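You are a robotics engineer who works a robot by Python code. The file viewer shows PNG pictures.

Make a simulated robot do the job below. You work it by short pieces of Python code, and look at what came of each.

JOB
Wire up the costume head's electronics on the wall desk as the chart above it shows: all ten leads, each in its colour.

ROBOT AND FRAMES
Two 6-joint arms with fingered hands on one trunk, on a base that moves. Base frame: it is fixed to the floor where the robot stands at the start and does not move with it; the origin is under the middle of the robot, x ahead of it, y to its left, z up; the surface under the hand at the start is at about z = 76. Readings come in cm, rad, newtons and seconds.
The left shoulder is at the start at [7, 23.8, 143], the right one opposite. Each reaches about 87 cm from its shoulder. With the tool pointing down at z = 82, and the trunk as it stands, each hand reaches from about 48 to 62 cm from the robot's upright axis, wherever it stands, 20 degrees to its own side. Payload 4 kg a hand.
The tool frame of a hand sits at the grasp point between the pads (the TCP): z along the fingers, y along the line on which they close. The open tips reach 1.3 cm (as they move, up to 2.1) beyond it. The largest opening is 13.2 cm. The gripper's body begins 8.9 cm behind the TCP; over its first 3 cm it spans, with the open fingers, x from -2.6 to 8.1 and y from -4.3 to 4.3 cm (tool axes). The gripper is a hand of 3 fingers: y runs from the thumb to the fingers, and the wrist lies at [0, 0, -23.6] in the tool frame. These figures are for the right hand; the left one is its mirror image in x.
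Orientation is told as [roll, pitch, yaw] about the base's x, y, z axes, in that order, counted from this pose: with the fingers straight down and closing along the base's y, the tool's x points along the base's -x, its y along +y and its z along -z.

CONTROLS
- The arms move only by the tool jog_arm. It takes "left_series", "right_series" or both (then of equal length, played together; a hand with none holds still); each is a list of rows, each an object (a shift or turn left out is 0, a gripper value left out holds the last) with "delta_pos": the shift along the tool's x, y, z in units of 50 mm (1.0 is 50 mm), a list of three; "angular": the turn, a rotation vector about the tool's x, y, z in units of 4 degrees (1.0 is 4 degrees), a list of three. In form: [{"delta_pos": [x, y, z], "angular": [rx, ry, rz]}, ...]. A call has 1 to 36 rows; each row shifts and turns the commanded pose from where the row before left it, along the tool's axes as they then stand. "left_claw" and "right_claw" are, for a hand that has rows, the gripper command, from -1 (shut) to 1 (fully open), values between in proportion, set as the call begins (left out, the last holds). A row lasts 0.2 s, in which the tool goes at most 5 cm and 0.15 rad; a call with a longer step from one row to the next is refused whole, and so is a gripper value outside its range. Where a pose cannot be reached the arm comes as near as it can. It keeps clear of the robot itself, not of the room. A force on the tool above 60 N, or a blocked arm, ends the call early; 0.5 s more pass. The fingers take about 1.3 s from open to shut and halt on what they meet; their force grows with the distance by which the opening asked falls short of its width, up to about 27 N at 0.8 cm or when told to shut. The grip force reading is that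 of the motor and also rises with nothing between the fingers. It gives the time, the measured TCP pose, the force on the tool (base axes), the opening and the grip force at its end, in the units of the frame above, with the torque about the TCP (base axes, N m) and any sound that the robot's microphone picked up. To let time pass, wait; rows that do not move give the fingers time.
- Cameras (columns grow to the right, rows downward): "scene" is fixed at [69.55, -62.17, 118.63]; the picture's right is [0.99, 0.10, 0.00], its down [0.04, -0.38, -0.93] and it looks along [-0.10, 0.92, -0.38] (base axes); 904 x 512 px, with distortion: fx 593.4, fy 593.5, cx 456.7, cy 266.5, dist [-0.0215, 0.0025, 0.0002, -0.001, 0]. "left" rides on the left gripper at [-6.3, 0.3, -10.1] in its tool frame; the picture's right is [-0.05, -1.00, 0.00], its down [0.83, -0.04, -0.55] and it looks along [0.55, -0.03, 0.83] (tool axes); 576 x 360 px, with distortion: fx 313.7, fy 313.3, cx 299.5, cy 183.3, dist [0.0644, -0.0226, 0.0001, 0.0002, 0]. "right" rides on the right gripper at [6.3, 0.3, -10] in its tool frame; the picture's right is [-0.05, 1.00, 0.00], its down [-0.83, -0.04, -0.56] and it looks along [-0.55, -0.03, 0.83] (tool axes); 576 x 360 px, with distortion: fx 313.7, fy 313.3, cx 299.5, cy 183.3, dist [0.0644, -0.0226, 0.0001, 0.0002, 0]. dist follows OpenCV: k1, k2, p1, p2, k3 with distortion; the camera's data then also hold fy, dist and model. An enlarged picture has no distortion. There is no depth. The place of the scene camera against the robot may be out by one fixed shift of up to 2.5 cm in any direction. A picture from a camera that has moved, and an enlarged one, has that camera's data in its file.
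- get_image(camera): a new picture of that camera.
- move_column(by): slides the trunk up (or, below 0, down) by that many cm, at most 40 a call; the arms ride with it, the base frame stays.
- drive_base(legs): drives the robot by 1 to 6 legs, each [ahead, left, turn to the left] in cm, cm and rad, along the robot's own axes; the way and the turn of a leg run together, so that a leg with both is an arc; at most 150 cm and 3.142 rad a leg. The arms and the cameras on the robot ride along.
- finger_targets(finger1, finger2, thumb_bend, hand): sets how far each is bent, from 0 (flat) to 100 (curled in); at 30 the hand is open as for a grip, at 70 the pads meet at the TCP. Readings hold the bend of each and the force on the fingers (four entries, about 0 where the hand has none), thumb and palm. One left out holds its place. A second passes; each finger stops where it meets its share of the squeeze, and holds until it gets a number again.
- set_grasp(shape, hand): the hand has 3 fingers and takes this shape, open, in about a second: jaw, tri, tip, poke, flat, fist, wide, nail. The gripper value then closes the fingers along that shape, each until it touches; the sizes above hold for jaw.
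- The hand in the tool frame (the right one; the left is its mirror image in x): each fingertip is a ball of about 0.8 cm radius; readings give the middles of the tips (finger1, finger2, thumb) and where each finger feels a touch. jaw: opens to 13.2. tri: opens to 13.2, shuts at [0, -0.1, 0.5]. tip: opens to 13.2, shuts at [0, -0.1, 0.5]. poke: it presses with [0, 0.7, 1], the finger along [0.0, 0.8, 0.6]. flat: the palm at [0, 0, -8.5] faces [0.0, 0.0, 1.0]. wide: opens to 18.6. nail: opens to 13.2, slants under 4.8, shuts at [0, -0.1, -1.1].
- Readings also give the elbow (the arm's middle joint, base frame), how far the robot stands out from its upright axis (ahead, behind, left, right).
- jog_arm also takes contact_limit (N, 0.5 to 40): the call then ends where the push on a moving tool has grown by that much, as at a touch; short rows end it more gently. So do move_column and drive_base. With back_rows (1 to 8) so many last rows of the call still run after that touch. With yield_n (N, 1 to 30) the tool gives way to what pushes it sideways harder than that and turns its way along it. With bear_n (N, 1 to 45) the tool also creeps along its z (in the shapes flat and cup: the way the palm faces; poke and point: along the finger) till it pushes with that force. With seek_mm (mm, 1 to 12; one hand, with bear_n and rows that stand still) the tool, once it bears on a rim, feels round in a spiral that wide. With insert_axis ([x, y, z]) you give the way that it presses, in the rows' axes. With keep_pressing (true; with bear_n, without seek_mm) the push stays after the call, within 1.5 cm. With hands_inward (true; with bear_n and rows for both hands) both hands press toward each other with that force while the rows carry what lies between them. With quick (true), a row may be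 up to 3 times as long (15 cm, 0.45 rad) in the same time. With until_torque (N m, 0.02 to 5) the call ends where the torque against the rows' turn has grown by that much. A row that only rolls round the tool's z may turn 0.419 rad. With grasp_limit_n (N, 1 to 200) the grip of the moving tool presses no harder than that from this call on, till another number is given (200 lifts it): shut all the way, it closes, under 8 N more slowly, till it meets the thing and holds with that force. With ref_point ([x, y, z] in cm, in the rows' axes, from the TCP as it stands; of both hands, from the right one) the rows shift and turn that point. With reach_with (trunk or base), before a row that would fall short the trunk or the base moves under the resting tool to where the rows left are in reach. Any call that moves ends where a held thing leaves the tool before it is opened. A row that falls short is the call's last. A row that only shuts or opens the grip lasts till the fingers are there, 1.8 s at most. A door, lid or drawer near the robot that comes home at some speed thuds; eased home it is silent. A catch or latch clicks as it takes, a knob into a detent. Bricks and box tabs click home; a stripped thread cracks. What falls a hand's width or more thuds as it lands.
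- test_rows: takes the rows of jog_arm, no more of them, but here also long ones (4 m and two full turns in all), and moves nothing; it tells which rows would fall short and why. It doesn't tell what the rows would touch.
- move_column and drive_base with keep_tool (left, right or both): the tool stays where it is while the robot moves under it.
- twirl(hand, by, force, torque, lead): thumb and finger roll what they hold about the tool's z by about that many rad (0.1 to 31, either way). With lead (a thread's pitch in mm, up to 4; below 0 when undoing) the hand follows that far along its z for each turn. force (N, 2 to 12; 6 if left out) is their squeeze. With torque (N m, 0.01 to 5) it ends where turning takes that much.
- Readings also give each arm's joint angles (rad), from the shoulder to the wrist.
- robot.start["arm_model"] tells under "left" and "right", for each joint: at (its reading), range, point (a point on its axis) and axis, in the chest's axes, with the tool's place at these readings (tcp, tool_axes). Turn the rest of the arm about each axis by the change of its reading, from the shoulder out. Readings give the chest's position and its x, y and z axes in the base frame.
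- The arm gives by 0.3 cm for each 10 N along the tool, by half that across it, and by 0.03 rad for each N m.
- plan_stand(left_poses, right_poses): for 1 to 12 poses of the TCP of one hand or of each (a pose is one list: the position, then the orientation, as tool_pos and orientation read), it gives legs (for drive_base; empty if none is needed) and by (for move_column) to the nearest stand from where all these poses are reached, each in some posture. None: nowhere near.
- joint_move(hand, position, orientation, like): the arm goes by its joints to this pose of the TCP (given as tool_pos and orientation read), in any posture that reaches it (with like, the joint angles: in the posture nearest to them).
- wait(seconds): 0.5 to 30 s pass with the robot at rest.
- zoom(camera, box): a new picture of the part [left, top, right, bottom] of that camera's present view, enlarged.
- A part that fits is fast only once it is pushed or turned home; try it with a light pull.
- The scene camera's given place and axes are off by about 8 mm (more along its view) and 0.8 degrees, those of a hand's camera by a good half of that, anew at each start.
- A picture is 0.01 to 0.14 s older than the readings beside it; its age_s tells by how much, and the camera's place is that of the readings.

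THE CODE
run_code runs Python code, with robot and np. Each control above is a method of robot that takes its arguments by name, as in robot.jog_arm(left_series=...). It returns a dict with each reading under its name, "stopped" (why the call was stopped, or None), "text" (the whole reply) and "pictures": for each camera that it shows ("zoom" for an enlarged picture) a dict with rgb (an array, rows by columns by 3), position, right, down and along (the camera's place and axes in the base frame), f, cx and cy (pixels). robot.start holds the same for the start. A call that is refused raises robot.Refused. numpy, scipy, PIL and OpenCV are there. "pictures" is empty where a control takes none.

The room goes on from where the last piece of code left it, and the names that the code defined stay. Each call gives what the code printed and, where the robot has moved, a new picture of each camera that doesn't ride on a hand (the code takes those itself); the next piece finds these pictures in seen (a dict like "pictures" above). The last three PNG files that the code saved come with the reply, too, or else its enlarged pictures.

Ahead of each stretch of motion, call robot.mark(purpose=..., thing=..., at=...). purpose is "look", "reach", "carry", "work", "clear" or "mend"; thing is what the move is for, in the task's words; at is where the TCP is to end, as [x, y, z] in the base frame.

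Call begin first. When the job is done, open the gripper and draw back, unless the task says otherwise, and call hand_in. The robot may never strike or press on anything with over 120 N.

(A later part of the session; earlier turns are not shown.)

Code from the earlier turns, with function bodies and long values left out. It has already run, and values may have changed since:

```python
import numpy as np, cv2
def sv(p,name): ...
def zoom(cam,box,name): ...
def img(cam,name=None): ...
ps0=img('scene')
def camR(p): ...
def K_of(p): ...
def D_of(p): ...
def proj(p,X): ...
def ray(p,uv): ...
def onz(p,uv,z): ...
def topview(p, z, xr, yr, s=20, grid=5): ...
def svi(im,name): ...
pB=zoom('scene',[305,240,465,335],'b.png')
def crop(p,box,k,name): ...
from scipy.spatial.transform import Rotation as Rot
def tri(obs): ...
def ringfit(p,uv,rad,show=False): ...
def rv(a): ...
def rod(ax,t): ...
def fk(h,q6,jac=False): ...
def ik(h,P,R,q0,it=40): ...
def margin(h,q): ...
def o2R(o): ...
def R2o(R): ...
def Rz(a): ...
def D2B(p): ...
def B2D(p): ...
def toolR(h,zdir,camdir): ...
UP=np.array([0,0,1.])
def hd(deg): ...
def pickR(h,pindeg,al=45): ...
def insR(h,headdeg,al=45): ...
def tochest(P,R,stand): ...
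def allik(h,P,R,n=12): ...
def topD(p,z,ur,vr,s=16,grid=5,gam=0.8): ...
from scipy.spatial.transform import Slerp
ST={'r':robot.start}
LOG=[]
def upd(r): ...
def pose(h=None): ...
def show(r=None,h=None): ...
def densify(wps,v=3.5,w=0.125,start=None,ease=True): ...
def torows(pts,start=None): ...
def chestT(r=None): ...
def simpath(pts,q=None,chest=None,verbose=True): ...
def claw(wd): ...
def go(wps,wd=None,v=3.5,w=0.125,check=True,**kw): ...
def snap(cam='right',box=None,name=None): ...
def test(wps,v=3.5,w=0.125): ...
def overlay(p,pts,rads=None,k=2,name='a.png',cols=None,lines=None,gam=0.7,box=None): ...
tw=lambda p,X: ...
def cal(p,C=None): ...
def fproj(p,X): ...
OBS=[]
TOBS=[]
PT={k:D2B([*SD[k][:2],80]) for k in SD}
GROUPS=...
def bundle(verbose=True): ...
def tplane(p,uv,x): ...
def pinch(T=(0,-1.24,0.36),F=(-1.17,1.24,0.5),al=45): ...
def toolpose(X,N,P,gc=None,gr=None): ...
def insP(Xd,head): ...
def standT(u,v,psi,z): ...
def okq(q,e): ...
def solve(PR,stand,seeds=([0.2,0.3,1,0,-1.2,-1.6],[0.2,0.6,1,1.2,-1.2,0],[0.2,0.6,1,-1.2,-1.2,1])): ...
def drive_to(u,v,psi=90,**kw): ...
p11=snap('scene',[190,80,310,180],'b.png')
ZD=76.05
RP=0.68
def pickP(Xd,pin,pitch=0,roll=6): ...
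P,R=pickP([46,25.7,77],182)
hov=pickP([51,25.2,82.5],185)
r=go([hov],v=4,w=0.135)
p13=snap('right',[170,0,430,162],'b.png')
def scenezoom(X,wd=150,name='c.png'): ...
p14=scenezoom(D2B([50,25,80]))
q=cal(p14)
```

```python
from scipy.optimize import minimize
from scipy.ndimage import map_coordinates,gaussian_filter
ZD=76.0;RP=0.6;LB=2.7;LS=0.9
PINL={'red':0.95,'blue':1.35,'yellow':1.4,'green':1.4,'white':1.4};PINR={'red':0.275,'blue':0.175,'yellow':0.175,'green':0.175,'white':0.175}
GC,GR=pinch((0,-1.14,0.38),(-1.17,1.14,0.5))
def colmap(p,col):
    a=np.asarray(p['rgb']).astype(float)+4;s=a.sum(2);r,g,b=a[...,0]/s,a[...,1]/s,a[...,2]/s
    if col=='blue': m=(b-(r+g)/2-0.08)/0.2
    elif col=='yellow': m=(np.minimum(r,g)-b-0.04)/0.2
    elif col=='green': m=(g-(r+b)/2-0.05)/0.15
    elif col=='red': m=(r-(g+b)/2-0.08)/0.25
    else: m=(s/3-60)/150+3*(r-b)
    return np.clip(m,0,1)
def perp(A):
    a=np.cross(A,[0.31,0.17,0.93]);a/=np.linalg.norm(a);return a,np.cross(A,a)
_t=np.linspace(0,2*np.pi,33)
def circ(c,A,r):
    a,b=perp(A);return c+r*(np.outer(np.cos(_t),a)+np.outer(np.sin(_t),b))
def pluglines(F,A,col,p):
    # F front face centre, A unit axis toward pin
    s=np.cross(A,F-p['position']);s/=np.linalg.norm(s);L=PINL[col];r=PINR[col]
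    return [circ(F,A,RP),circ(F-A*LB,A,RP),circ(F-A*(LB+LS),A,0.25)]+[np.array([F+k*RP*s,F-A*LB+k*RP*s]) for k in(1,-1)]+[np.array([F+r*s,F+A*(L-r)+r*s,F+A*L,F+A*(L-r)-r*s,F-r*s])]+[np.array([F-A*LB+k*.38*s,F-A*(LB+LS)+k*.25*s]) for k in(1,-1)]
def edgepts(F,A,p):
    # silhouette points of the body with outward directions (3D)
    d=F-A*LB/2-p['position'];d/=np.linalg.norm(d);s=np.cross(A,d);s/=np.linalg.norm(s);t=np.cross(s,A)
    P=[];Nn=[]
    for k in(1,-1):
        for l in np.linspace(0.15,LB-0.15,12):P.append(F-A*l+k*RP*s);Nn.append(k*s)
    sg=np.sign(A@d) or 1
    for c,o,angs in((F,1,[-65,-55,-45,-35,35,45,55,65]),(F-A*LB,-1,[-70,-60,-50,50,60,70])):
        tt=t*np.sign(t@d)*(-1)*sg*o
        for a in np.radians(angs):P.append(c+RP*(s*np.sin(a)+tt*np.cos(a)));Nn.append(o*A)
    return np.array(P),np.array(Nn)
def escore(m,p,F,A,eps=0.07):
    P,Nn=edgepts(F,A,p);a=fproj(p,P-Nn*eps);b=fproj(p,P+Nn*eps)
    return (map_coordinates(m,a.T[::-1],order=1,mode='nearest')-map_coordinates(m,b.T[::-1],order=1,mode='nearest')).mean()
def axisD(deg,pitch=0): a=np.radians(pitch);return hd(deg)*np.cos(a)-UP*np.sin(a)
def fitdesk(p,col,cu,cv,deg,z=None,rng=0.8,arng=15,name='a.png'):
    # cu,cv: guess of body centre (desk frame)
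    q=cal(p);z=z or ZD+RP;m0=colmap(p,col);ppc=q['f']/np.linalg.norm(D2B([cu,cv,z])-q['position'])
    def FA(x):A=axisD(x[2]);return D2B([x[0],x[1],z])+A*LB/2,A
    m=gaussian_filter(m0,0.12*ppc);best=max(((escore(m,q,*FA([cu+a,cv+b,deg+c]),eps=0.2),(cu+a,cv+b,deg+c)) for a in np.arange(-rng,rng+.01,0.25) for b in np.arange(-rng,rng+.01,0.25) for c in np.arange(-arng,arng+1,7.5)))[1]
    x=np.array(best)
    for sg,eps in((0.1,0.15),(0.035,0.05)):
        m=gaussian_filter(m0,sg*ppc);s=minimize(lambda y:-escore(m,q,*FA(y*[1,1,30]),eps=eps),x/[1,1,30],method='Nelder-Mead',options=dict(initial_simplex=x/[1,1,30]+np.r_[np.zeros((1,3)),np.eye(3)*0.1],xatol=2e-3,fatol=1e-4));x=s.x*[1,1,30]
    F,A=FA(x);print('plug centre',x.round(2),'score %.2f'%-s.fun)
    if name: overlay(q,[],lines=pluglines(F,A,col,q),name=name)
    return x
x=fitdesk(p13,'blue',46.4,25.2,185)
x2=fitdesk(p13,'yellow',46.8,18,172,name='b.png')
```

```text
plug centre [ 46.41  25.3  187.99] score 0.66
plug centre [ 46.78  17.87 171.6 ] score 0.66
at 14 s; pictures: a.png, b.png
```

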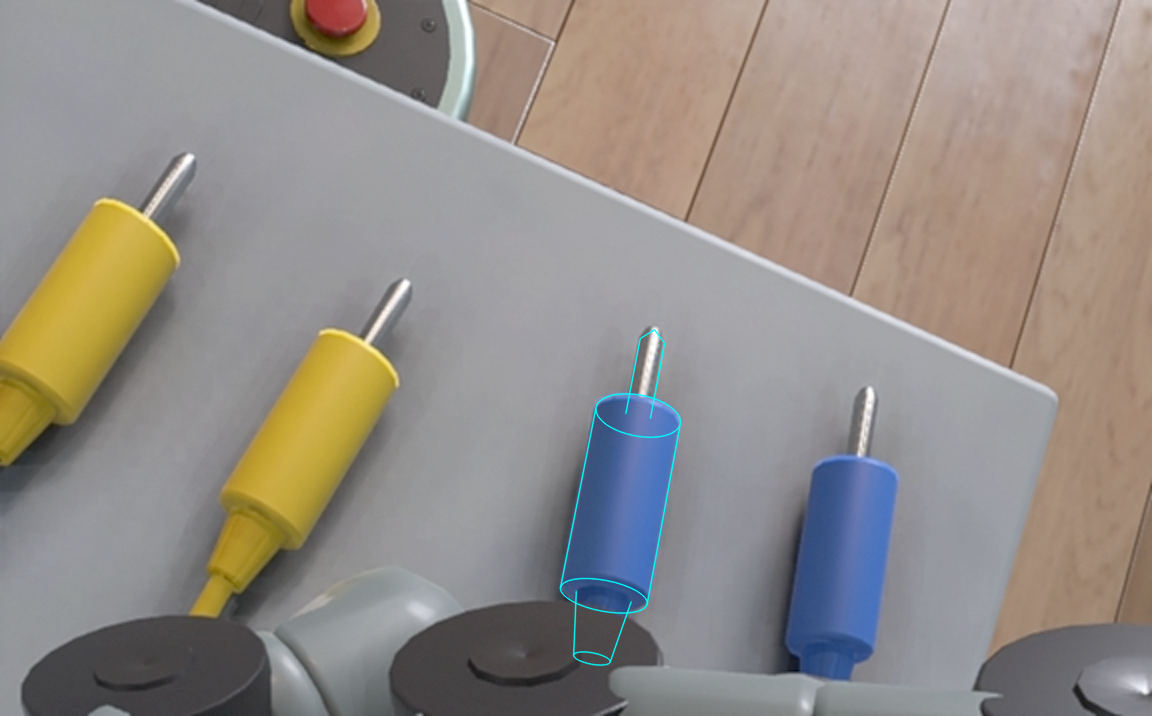

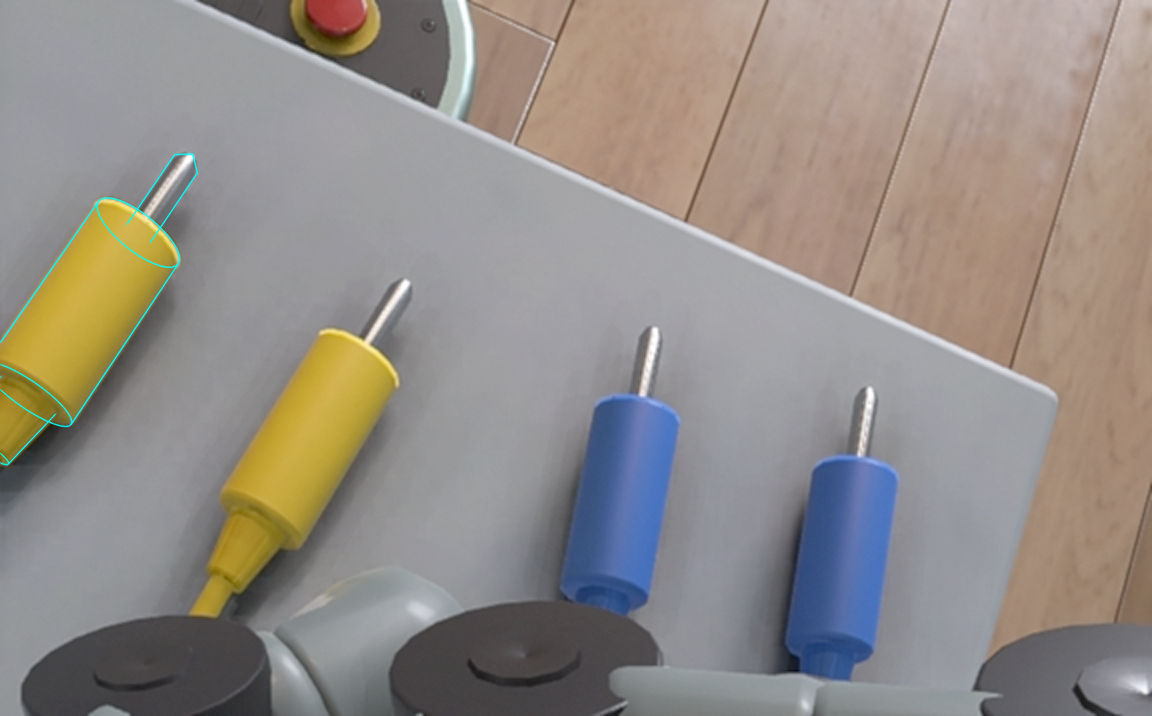

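```python
PINL['blue']=1.4
def fing(**k):
    r=upd(robot.finger_targets(hand='right',**k));print('tips',r['right_fingertips'],r['right_bend'],'ff',r['right_finger forces'],'gf',r['right_gripper_force'],'F',B2D(r['right_force']).round(1),r['stopped']);return r
r=fing(finger2=65.5,thumb_bend=66)
def graspXd(x,back=0.4,h=1.0):
    a=np.radians(x[2]);return np.array([x[0]-back*np.cos(a),x[1]-back*np.sin(a),ZD+h])
Xg=graspXd(x);print(Xg)
r=go([pickP(Xg+[0.8,0,2.6],x[2]),pickP(Xg+[0,0,0.7],x[2])],v=2.5)
p15=snap('right',[170,50,430,212],'a.png');p16=scenezoom(D2B([48,25,78]),name='b.png')
q=cal(p16);overlay(q,tw(q,q['tips']),[.8]*3,name='b.png',k=1.5);
```

```text
tips [[1.2, -2.19, -4.44], [-1.19, 1.74, 0.52], [-0.01, -0.87, -0.24]] [100.0, 65.0, 67.0] ff [0.1, 0.0, 0.0, 0.0, 0.0, 0.0] gf 0.0 F [-0.7 -0.7 -0.4] None
[46.8025523  25.35824408 77.        ]
t 17.0 stop None | D [46.65 25.25 78.55] o [0.355, 0.72, 0.999] F [0.4 0.7 0.5] w 3.06 gf 0.1 ff [0.0, 0.0, 0.0, 0.0, 0.1, 0.1] q [ 0.2   0.44  0.69  1.15 -1.51 -1.21]
at 17 s; pictures: scene, a.png, b.png
```

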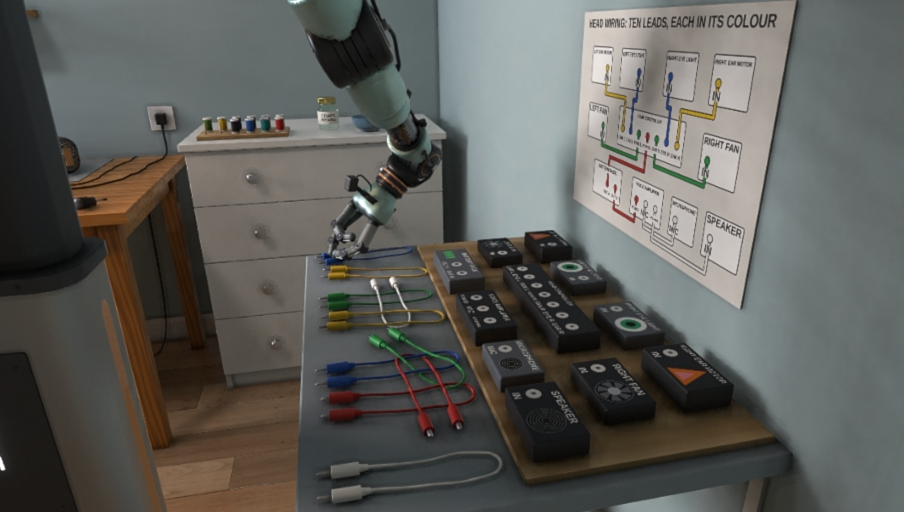

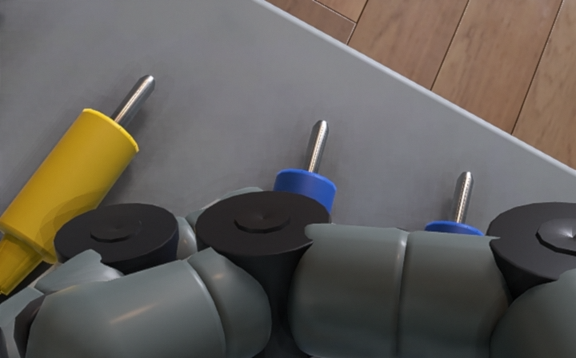

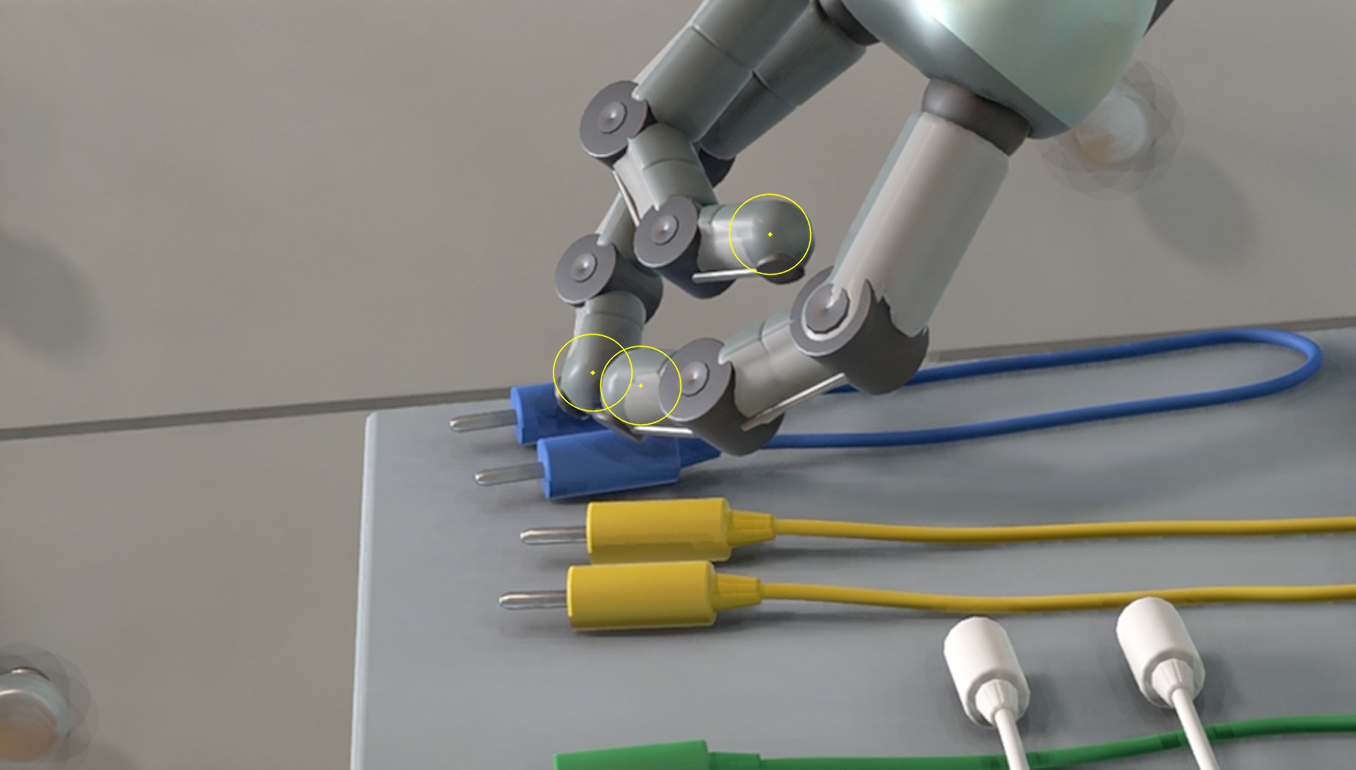

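```python
for l in LOG[-7:]: print(l['time'],l['right_shape'],l['right_fingertips'],l['right_bend'],l['right_grip_width'],l['right_finger forces'])
print(LOG[-2]['text'][LOG[-2]['text'].find('right_tool'):])
p17=snap('right',name='a.png')
```

```text
4.7 tip [[1.16, 1.81, 0.52], [-1.15, 1.83, 0.51], [-0.02, -1.85, 0.32]] [64.0, 64.0, 65.0] 1.82 [0.0, 0.1, 0.0, 0.0, 0.0, 0.0]
9.6 tip [[1.16, 1.81, 0.52], [-1.15, 1.83, 0.51], [-0.02, -1.85, 0.32]] [64.0, 64.0, 65.0] 1.82 [0.1, 0.1, 0.1, 0.0, 0.1, 0.1]
10.8 fingers [[1.2, -1.74, -1.81], [-1.15, 1.83, 0.51], [0.07, -1.98, 0.41]] [86.0, 64.0, 64.0] 1.02 [0.0, 0.0, 0.1, 0.1, 0.1, 0.0]
11.3 fingers [[1.26, -2.1, -2.54], [-1.15, 1.83, 0.51], [-0.09, -2.04, 0.34]] [91.0, 64.0, 64.0] 1.73 [0.1, 0.0, 0.0, 0.0, 0.0, 0.0]
14.1 fingers [[1.2, -2.19, -4.44], [-1.15, 1.83, 0.51], [0.0, -1.93, 0.39]] [100.0, 64.0, 38.0] 3.5 [0.0, 0.0, 0.1, 0.1, 0.1, 0.0]
15.8 fingers [[1.2, -2.19, -4.44], [-1.19, 1.74, 0.52], [-0.01, -0.87, -0.24]] [100.0, 65.0, 67.0] 3.06 [0.1, 0.0, 0.0, 0.0, 0.0, 0.0]
17.0 fingers [[1.2, -2.19, -4.44], [-1.19, 1.74, 0.52], [-0.01, -0.87, -0.24]] [100.0, 65.0, 67.0] 3.06 [0.0, 0.0, 0.0, 0.0, 0.1, 0.1]
right_tool_pos: [40.76, 39.44, 83.23]
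right_orientation: [0.325, 0.728, 0.901]
right_force: [-0.4, -0.9, -0.4]
right_mean force: [0.0, -0.05, -0.1]
right_torque: [0.03, 0.0, 0.01]
right_grip_width: 3.06
right_gripper_force: 0.0
right_shape: fingers
right_bend: [100.0, 65.0, 67.0]
right_finger forces: [0.1, 0.0, 0.0, 0.0, 0.0, 0.0]
right_fingertips: [[1.2, -2.19, -4.44], [-1.19, 1.74, 0.52], [-0.01, -0.87, -0.24]]
right_joint angles: [0.086, 0.576, 0.0, 0.901, 1.306, -1.574, -1.044]
right_elbow: [51.52, 19.46, 116.21]
trunk travel left (down, up): [-87.5, 6.5]
robot x, y, heading: [15.17, -3.66, 1.855]
stands out: [44.3, 27.0, 56.8, 59.3]
chest position: [15.19, -3.37, 142.95]
chest axes: [[-0.2791, 0.9602, -0.0016], [-0.9603, -0.2791, 0.0], [-0.0004, 0.0015, 1.0]]
stops so far: 1
at 17 s; pictures: a.png
```

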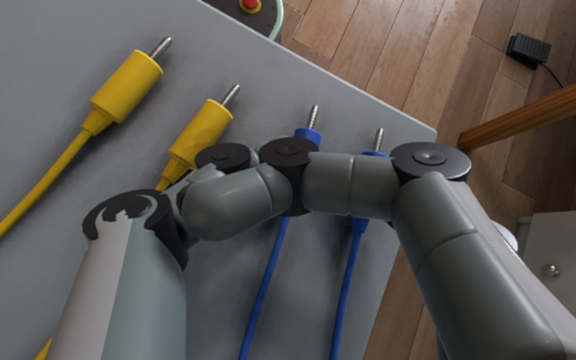

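```python
r=fing(finger2=66,thumb_bend=46)
```

```text
tips [[1.2, -2.19, -4.44], [-1.24, 1.48, 0.52], [-0.03, -4.02, 0.16]] [100.0, 66.0, 41.0] ff [0.0, 0.1, 0.0, 0.0, 0.0, 0.0] gf 0.0 F [-0.2 -0.2 -0.4] None
at 18 s; pictures: scene
```

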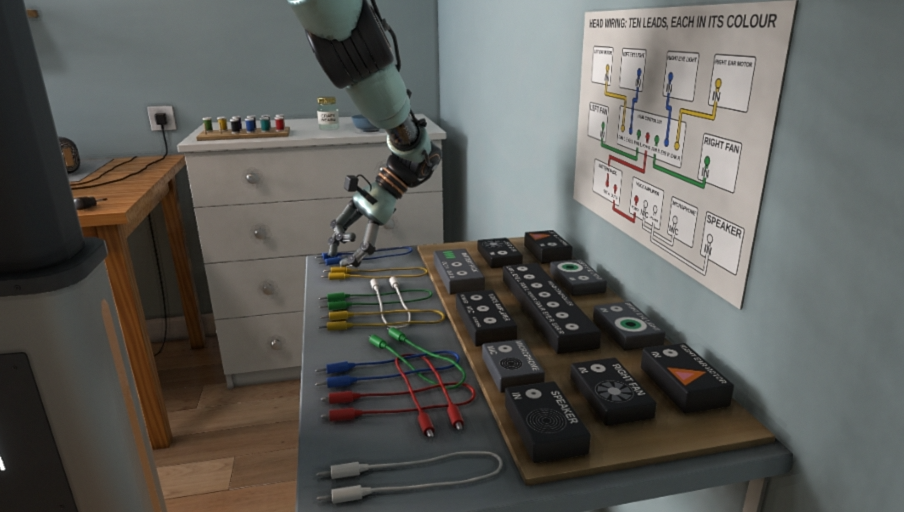

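```python
r=upd(robot.wait(seconds=0.5));print(r['right_fingertips'],r['right_bend'],r['right_finger forces'],r['right_gripper_force'],r['right_mean force'])
p18=snap('right',name='a.png');p19=scenezoom(D2B([48,25,79]),name='b.png')
```

```text
[[1.2, -2.19, -4.44], [-1.24, 1.48, 0.52], [-0.02, -3.84, 0.06]] [100.0, 66.0, 42.0] [0.0, 0.0, 0.1, 0.1, 0.0, 0.0] 0.0 [-0.25, -0.01, 0.19]
at 19 s; pictures: scene, a.png, b.png
```

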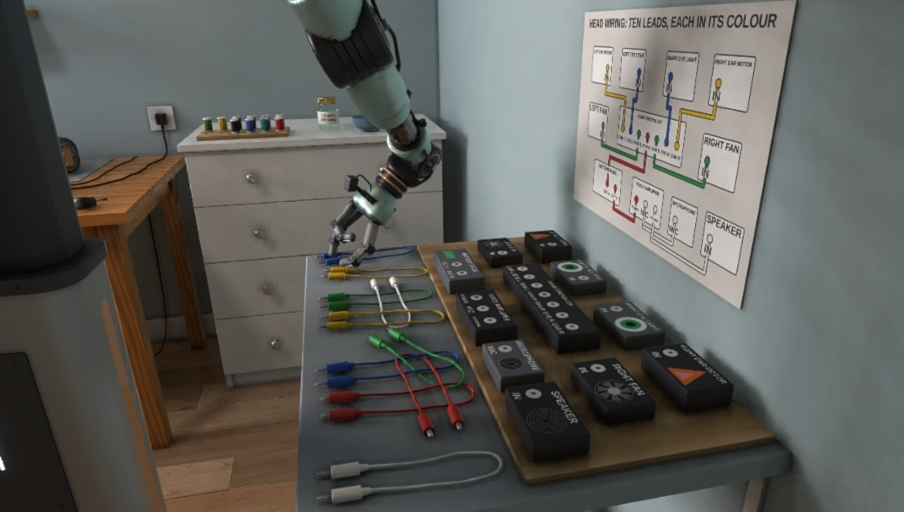

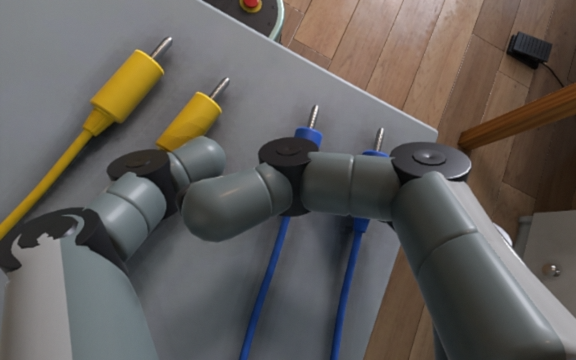

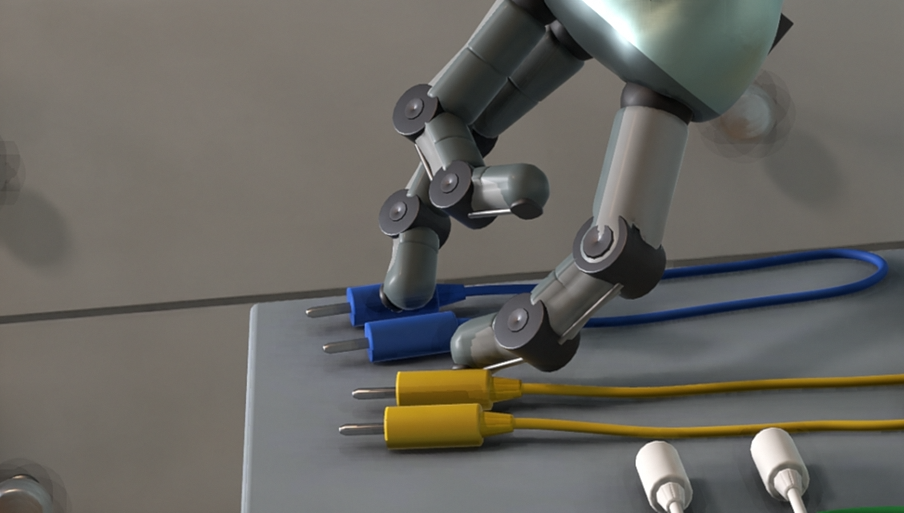

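```python
r=fing(finger1=93)
```

```text
tips [[1.26, -1.94, -3.23], [-1.24, 1.48, 0.52], [-0.02, -3.84, 0.06]] [93.0, 66.0, 42.0] ff [0.0, 0.1, 0.0, 0.0, 0.0, 0.0] gf 0.0 F [-0.  -0.4  0. ] None
at 20 s; pictures: scene
```

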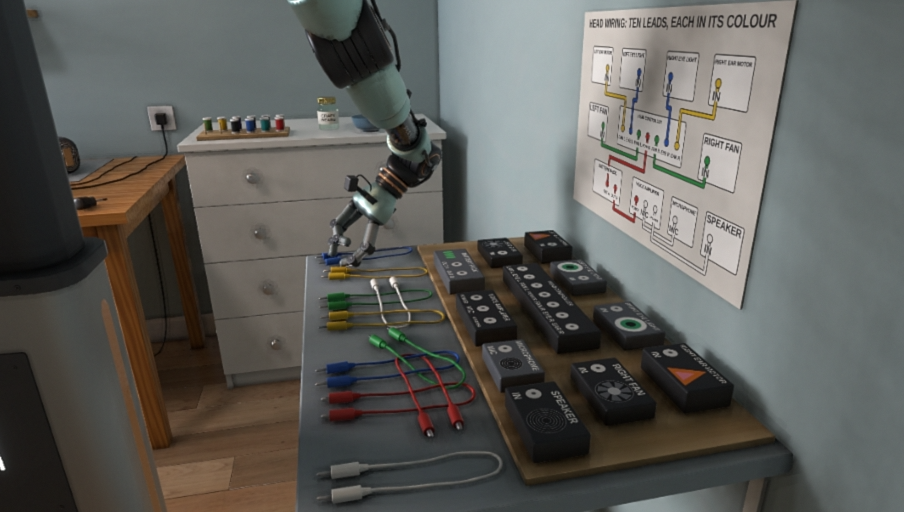

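```python
r=fing(finger1=64,thumb_bend=65)
r=upd(robot.wait(seconds=0.5));print(r['right_fingertips'],r['right_bend'],r['right_finger forces'])
p18=snap('right',name='a.png');p19=scenezoom(D2B([48,25,79]),name='b.png')
```

```text
tips [[1.17, 1.03, -0.13], [-1.24, 1.48, 0.52], [0.03, -1.19, 0.01]] [71.0, 66.0, 64.0] ff [0.0, 0.0, 0.1, 0.0, 0.1, 0.0] gf 0.1 F [-0.8 -0.3 -0.7] None
[[1.15, 1.73, 0.45], [-1.24, 1.48, 0.52], [0.04, -1.68, 0.45]] [65.0, 66.0, 65.0] [0.1, 0.1, 0.1, 0.1, 0.1, 0.1]
at 21 s; pictures: scene, a.png, b.png
```

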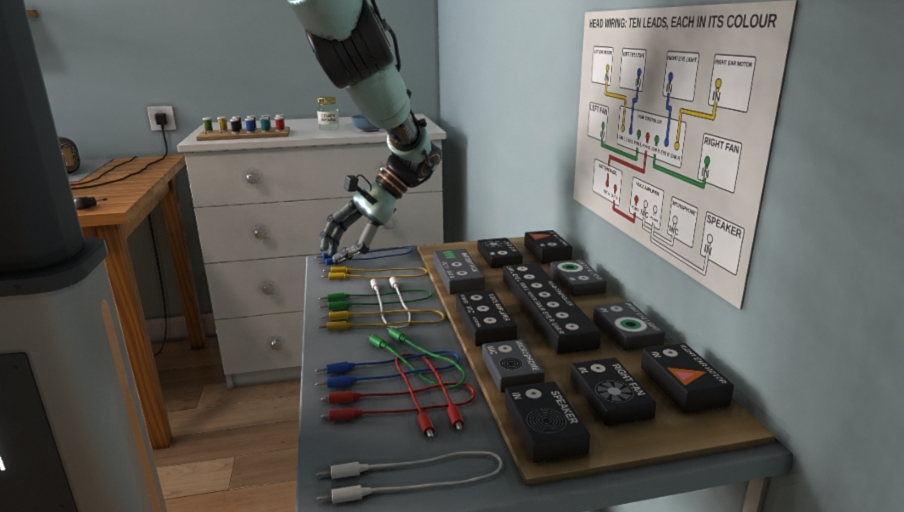

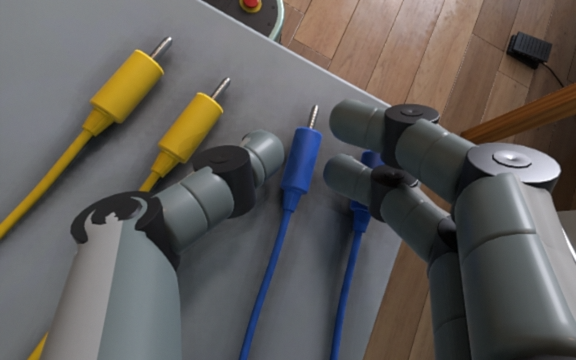

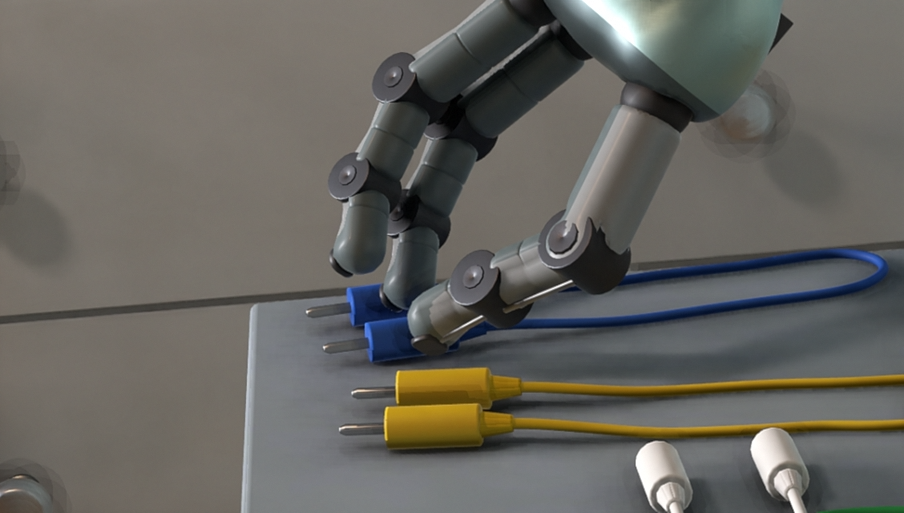

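```python
GC,GR=pinch((0,-1.2,0.43),(-1.2,1.08,0.5))
p20=snap('right',[200,70,400,195],'/tmp/z.png')
x=fitdesk(p18,'blue',46.4,25.3,188,rng=0.3,name='a.png')
Xg=graspXd(x)
def lin(PR,step=0.15,**kw):
    P0,Q0=pose();n=max(1,int(np.ceil(np.linalg.norm(PR[0]-P0)/step)));sl=Slerp([0,1],Rot.from_matrix(np.array([Q0,PR[1]])))
    pts=[(P0+(PR[0]-P0)*t,sl(t).as_matrix()) for t in np.arange(1,n+1)/n]
    r=upd(robot.jog_arm(right_series=torows(pts),**kw));show();return r
def tipsD():
    P,R=pose();return np.array([B2D(P+R@t) for t in ST['r']['right_fingertips']]).round(2)
r=lin(pickP(Xg,x[2]),step=0.15,contact_limit=3);print(tipsD())
p21=scenezoom(D2B([48,25,78]),name='b.png');p22=snap('right',[200,70,400,225],'c.png')
```

```text
plug centre [ 46.33  25.3  187.99] score 0.59
t 23.1 stop stopped in row 6 (right hand): the force on the tool changed by as much as was asked; the commanded pose now lies on the row's line, as far along as the tool got | D [46.71 25.18 77.92] o [0.347, 0.72, 1.021] F [0.6 1.8 2.3] w 2.22 gf 1.9 ff [0.1, 0.0, 0.1, 0.0, 3.2, 0.0] q [ 0.26  0.43  0.59  1.11 -1.51 -1.26]
[[44.84 26.06 78.75]
 [46.4  26.98 77.11]
 [47.13 23.59 77.08]]
at 23 s; pictures: scene, a.png, b.png, c.png
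```

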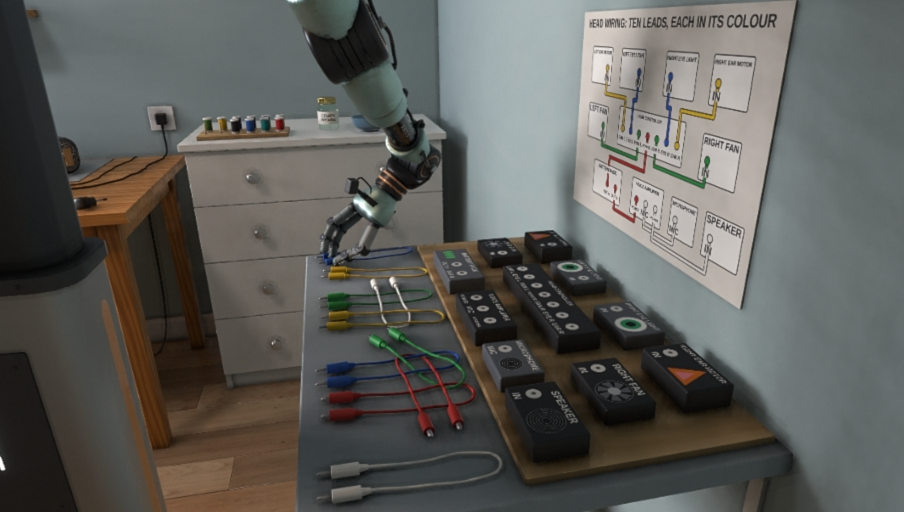

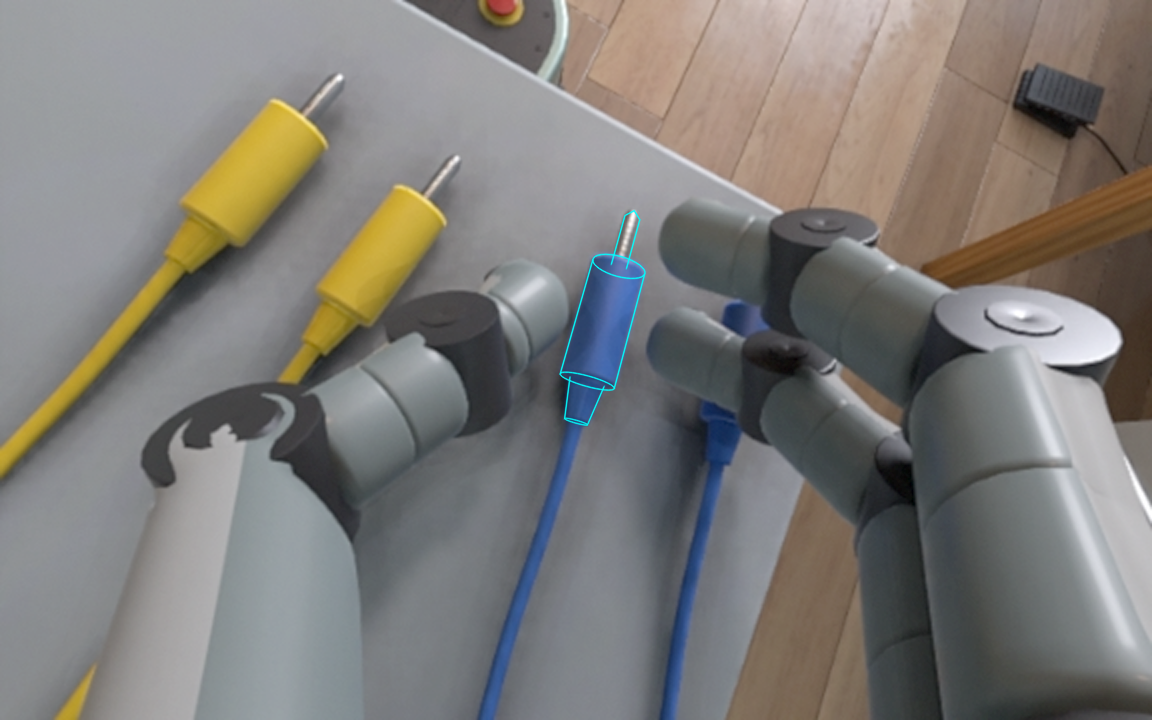

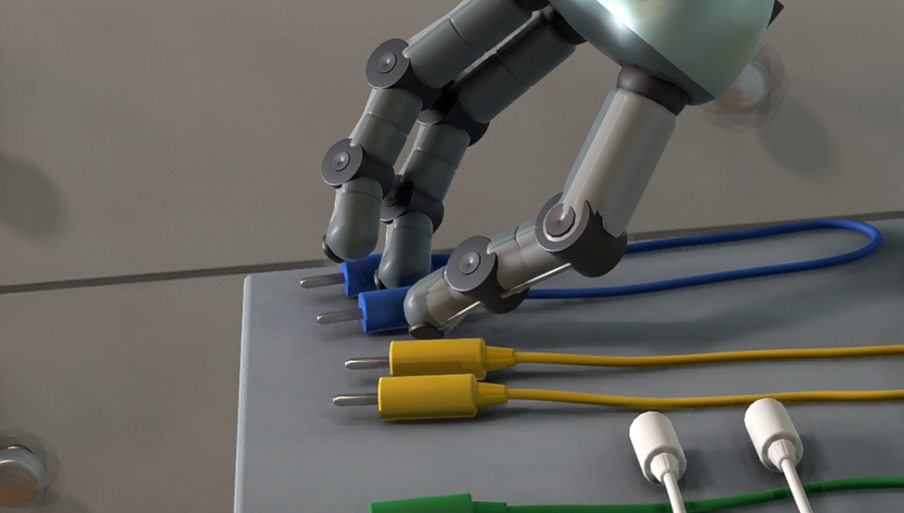

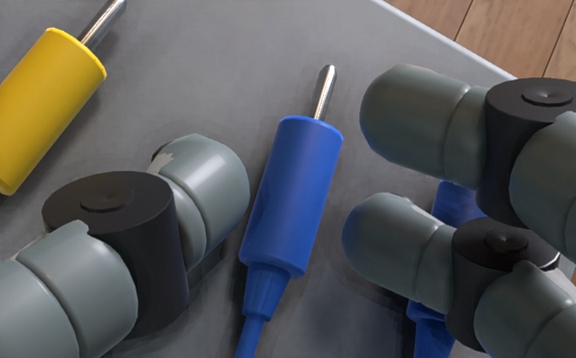

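```python
r=fing(finger2=78);print(tipsD())
print([l for l in r['text'].split('\n') if 'touch' in l or 'right_gri' in l])
p23=snap('right',[200,70,400,225],'a.png');p24=scenezoom(D2B([48,25,78]),name='b.png')
```

```text
tips [[1.19, 1.79, 0.58], [-1.22, -1.1, -1.15], [0.02, -1.3, 0.38]] [64.0, 82.0, 68.0] ff [0.1, 0.1, 0.1, 0.1, 0.0, 0.0] gf 0.0 F [ 0.1 -0.7  3.8] None
[[44.87 26.01 78.89]
 [48.72 24.94 77.79]
 [47.04 23.94 77.48]]
['right_grip_width: 1.79', 'right_gripper_force: 0.0']
at 25 s; pictures: scene, a.png, b.png
```

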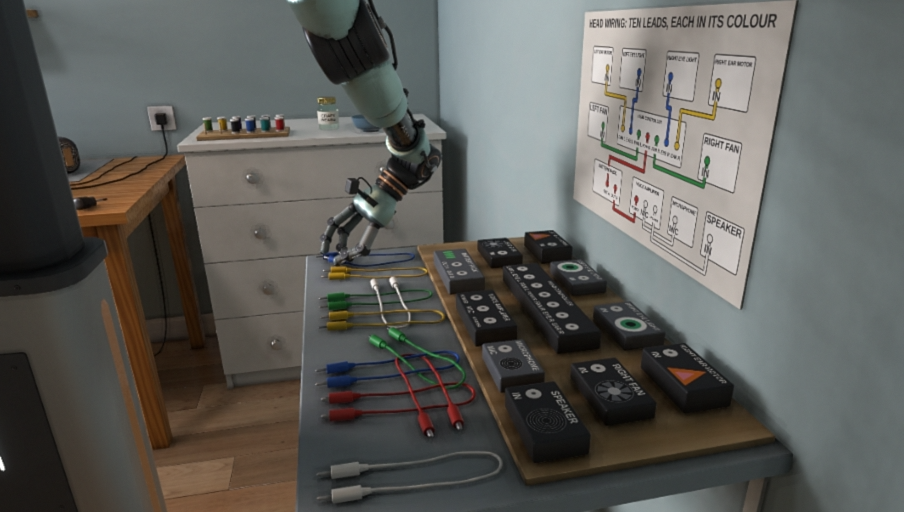

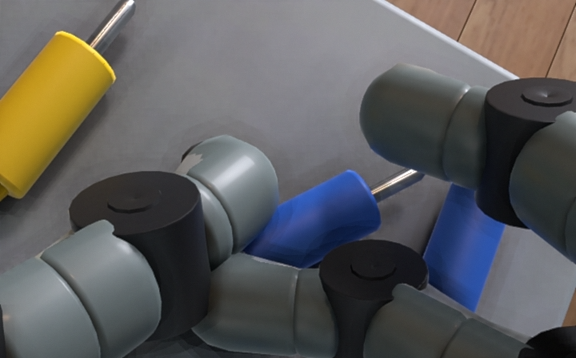

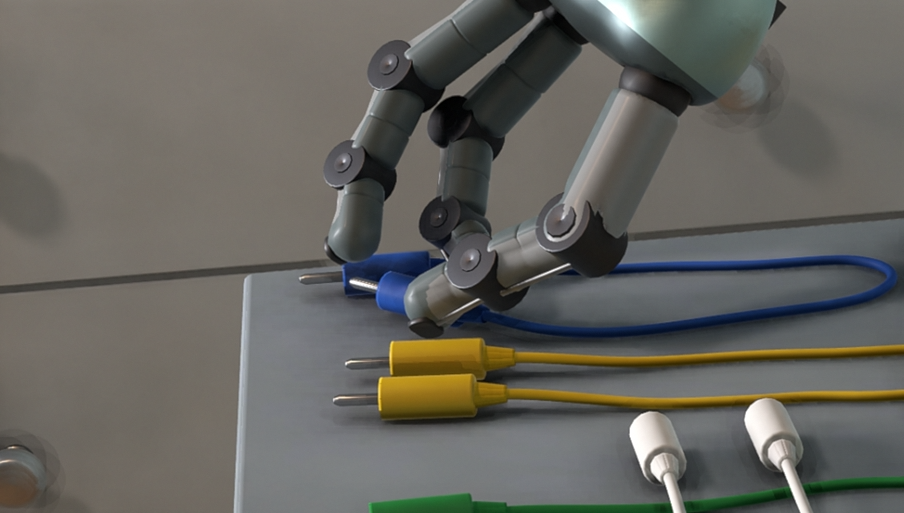

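```python
robot.mark(purpose='mend',thing='blue lead, first plug',at=D2B([47,25,77]).tolist())
P,R=pose()
r=go([(P+UP*2.2,R)],v=1.5)
r=go([pickP([49,24,81],150)],wd=1.5,v=2.5)
print(r['right_shape'],r['right_fingertips'])
p25=snap('right',[170,20,430,182],'a.png');p26=scenezoom(D2B([48,25,78]),name='b.png')
svi(topD(cal(p25),76.6,(41,53),(17,33),s=60,grid=1),'c.png')
```

```text
t 25.7 stop None | D [46.8  25.23 80.  ] o [0.342, 0.723, 1.015] F [-0.3  0.5  0.1] w 2.18 gf 0.1 ff [0.0, 0.0, 0.1, 0.0, 0.1, 0.0] q [ 0.17  0.46  0.78  1.15 -1.56 -1.15]
t 27.5 stop None | D [48.78 24.03 81.79] o [0.336, 0.722, 0.348] F [-0.4  0.9 -0.4] w 1.56 gf 0.1 ff [0.0, 0.0, 0.0, 0.0, 0.0, 0.1] q [-0.32  0.62  1.26  1.63 -1.04 -0.65]
tip [[1.23, 1.64, 0.52], [-1.19, 1.62, 0.55], [-0.08, -1.69, 0.39]]
at 27 s; pictures: scene, a.png, b.png, c.png
```

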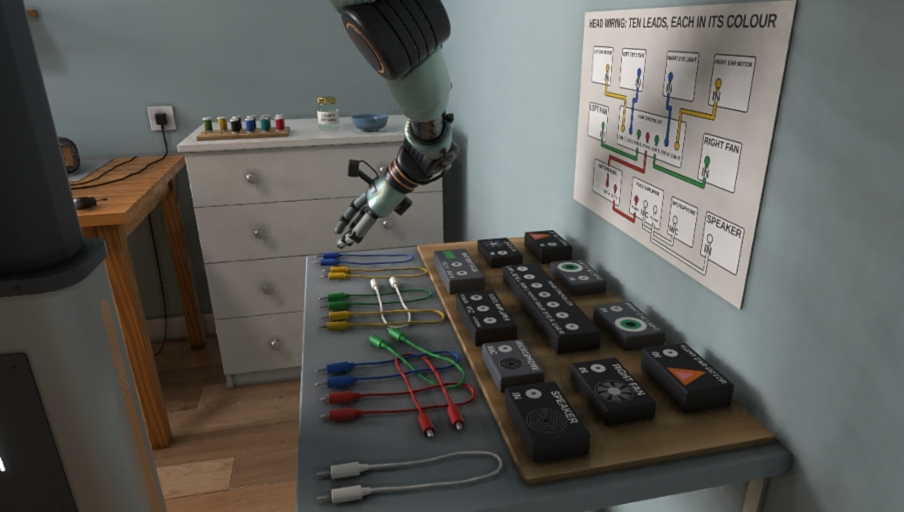

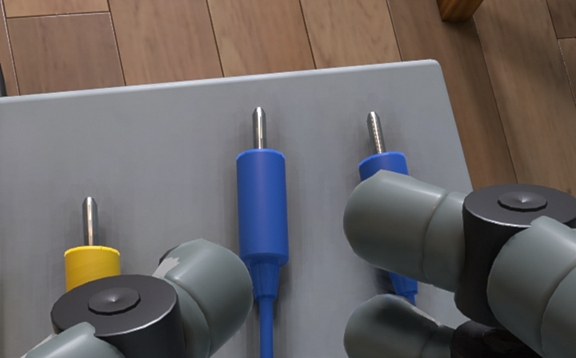

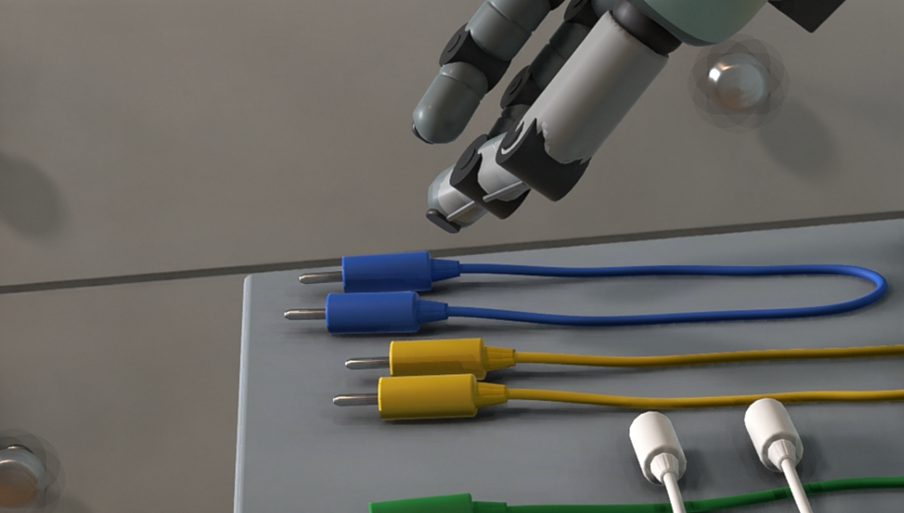

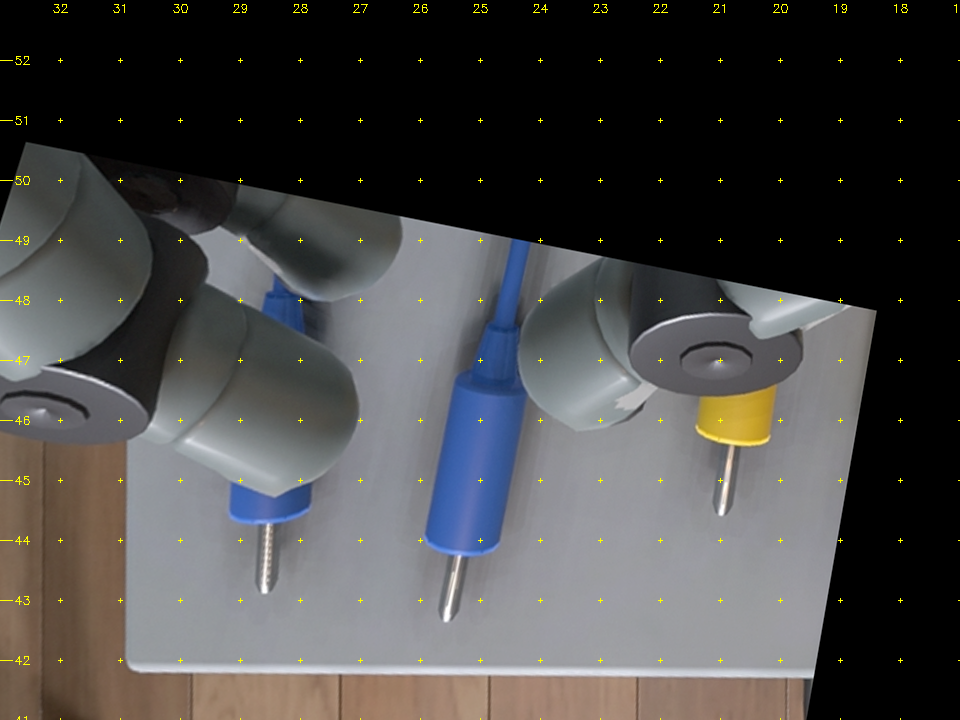

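```python
GC,GR=pinch((0,-1.2,0.40),(-1.2,1.17,0.52))
x=fitdesk(p25,'blue',45.3,25.05,169,rng=0.3,name='a.png')
Xg=graspXd(x,back=0.1,h=0.93)
r=go([pickP(Xg+[0.6,0,2.4],x[2],roll=3),pickP(Xg+[0,0,0.6],x[2],roll=3)],v=2.5,wd=1.2)
print(r['right_fingertips'])
r=lin(pickP(Xg,x[2],roll=3),step=0.15,contact_limit=4);print(tipsD())
p27=snap('right',[200,70,400,225],'b.png')
def hold(n=3,**kw):
    r=upd(robot.jog_arm(right_series=[{'delta_pos':[0,0,0]}]*n,**kw));show();return r
r=hold(1,right_claw=-1,grasp_limit_n=5);print(r['right_fingertips'],tipsD())
p28=snap('right',[200,70,400,225],'c.png')
```

```text
plug centre [ 45.34  25.06 169.04] score 0.69
t 28.9 stop None | D [45.41 24.65 78.2 ] o [0.408, 0.699, 0.702] F [0.5 0.3 0.4] w 1.29 gf 0.1 ff [0.0, 0.1, 0.1, 0.0, 0.0, 0.0] q [-0.09  0.48  1.01  1.42 -1.25 -0.95]
[[1.22, 1.39, 0.55], [-1.19, 1.36, 0.5], [-0.04, -1.51, 0.35]]
t 30.6 stop stopped in row 4 (right hand): the force on the tool changed by as much as was asked; the commanded pose now lies on the row's line, as far along as the tool got | D [45.25 24.87 77.92] o [0.398, 0.689, 0.693] F [0.8 0.7 2.5] w 1.16 gf 0.0 ff [0.0, 0.0, 0.1, 0.0, 2.4, 0.1] q [-0.08  0.47  1.    1.4  -1.25 -0.95]
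[[43.84 25.92 78.72]
 [45.61 26.57 77.21]
 [45.21 23.5  77.19]]
t 31.5 stop None | D [45.3  24.88 77.86] o [0.398, 0.688, 0.694] F [ 0.  -0.2 -0.3] w 0.15 gf 5.0 ff [0.0, 2.7, 0.0, 0.0, 2.4, 0.0] q [-0.08  0.47  1.    1.4  -1.25 -0.95]
[[1.26, 0.61, 0.4], [-1.19, 1.19, 0.53], [-0.01, -0.84, 0.42]] [[44.05 25.15 78.56]
 [45.65 26.42 77.08]
 [45.11 24.15 77.3 ]]
at 32 s; pictures: scene, a.png, b.png, c.png
```

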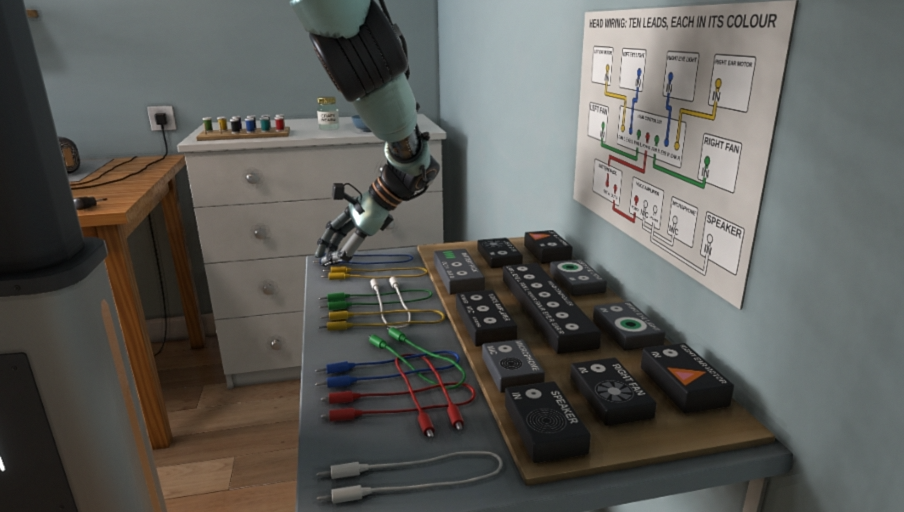

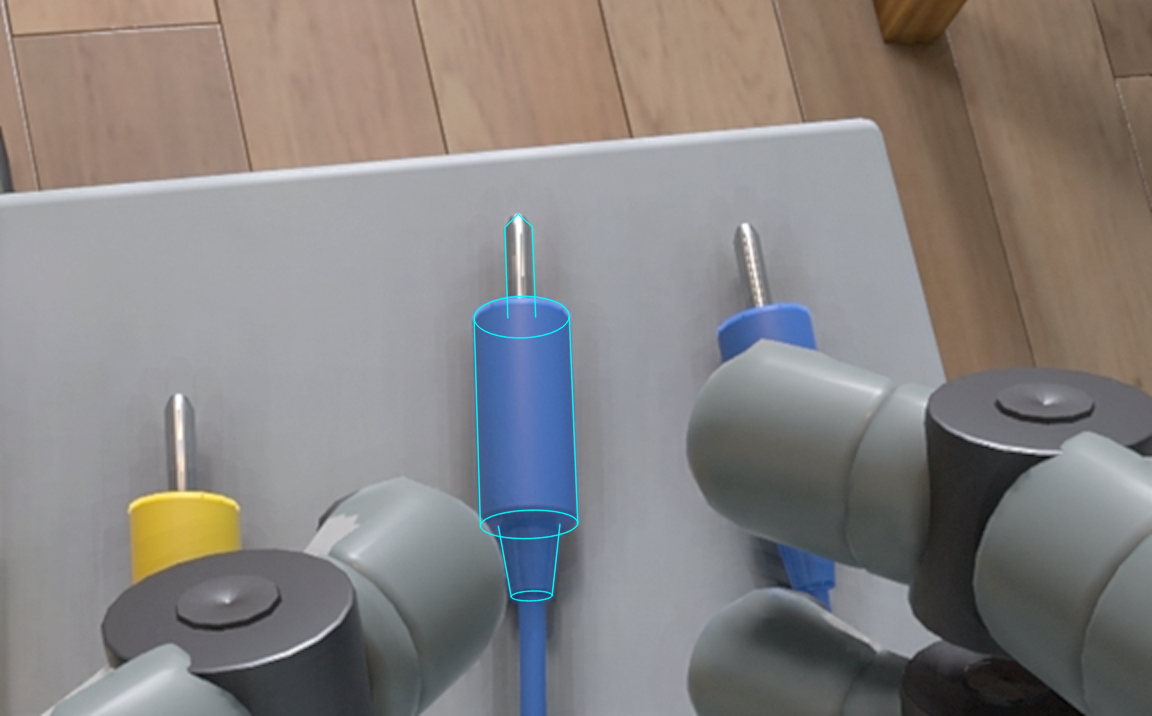

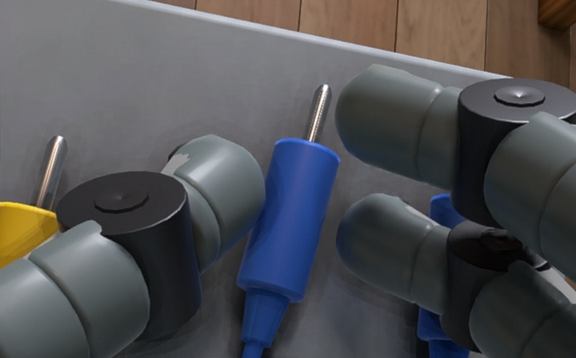

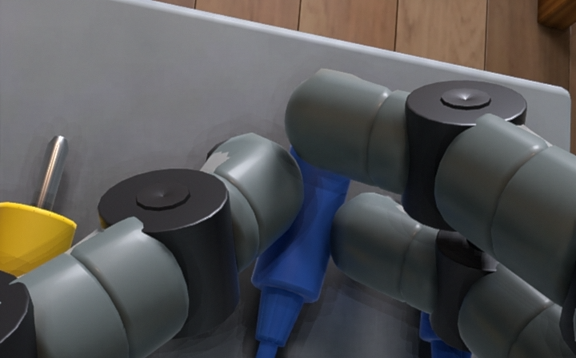

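```python
P,R=pose()
r=lin((P+UP*1.3,R),step=0.45);print(r['right_fingertips'])
p29=snap('right',[200,70,400,225],'a.png');p30=scenezoom(D2B([47,25,78]),name='b.png')
```

```text
t 32.6 stop None | D [45.12 24.69 79.15] o [0.398, 0.688, 0.694] F [-0.1  0.  -0.8] w 0.0 gf 5.2 ff [0.0, 0.0, 0.0, 0.0, 0.0, 0.1] q [-0.12  0.49  1.08  1.41 -1.25 -0.9 ]
[[1.26, 0.61, 0.4], [-1.23, 0.68, 0.38], [0.06, -0.43, 0.25]]
at 33 s; pictures: scene, a.png, b.png
```

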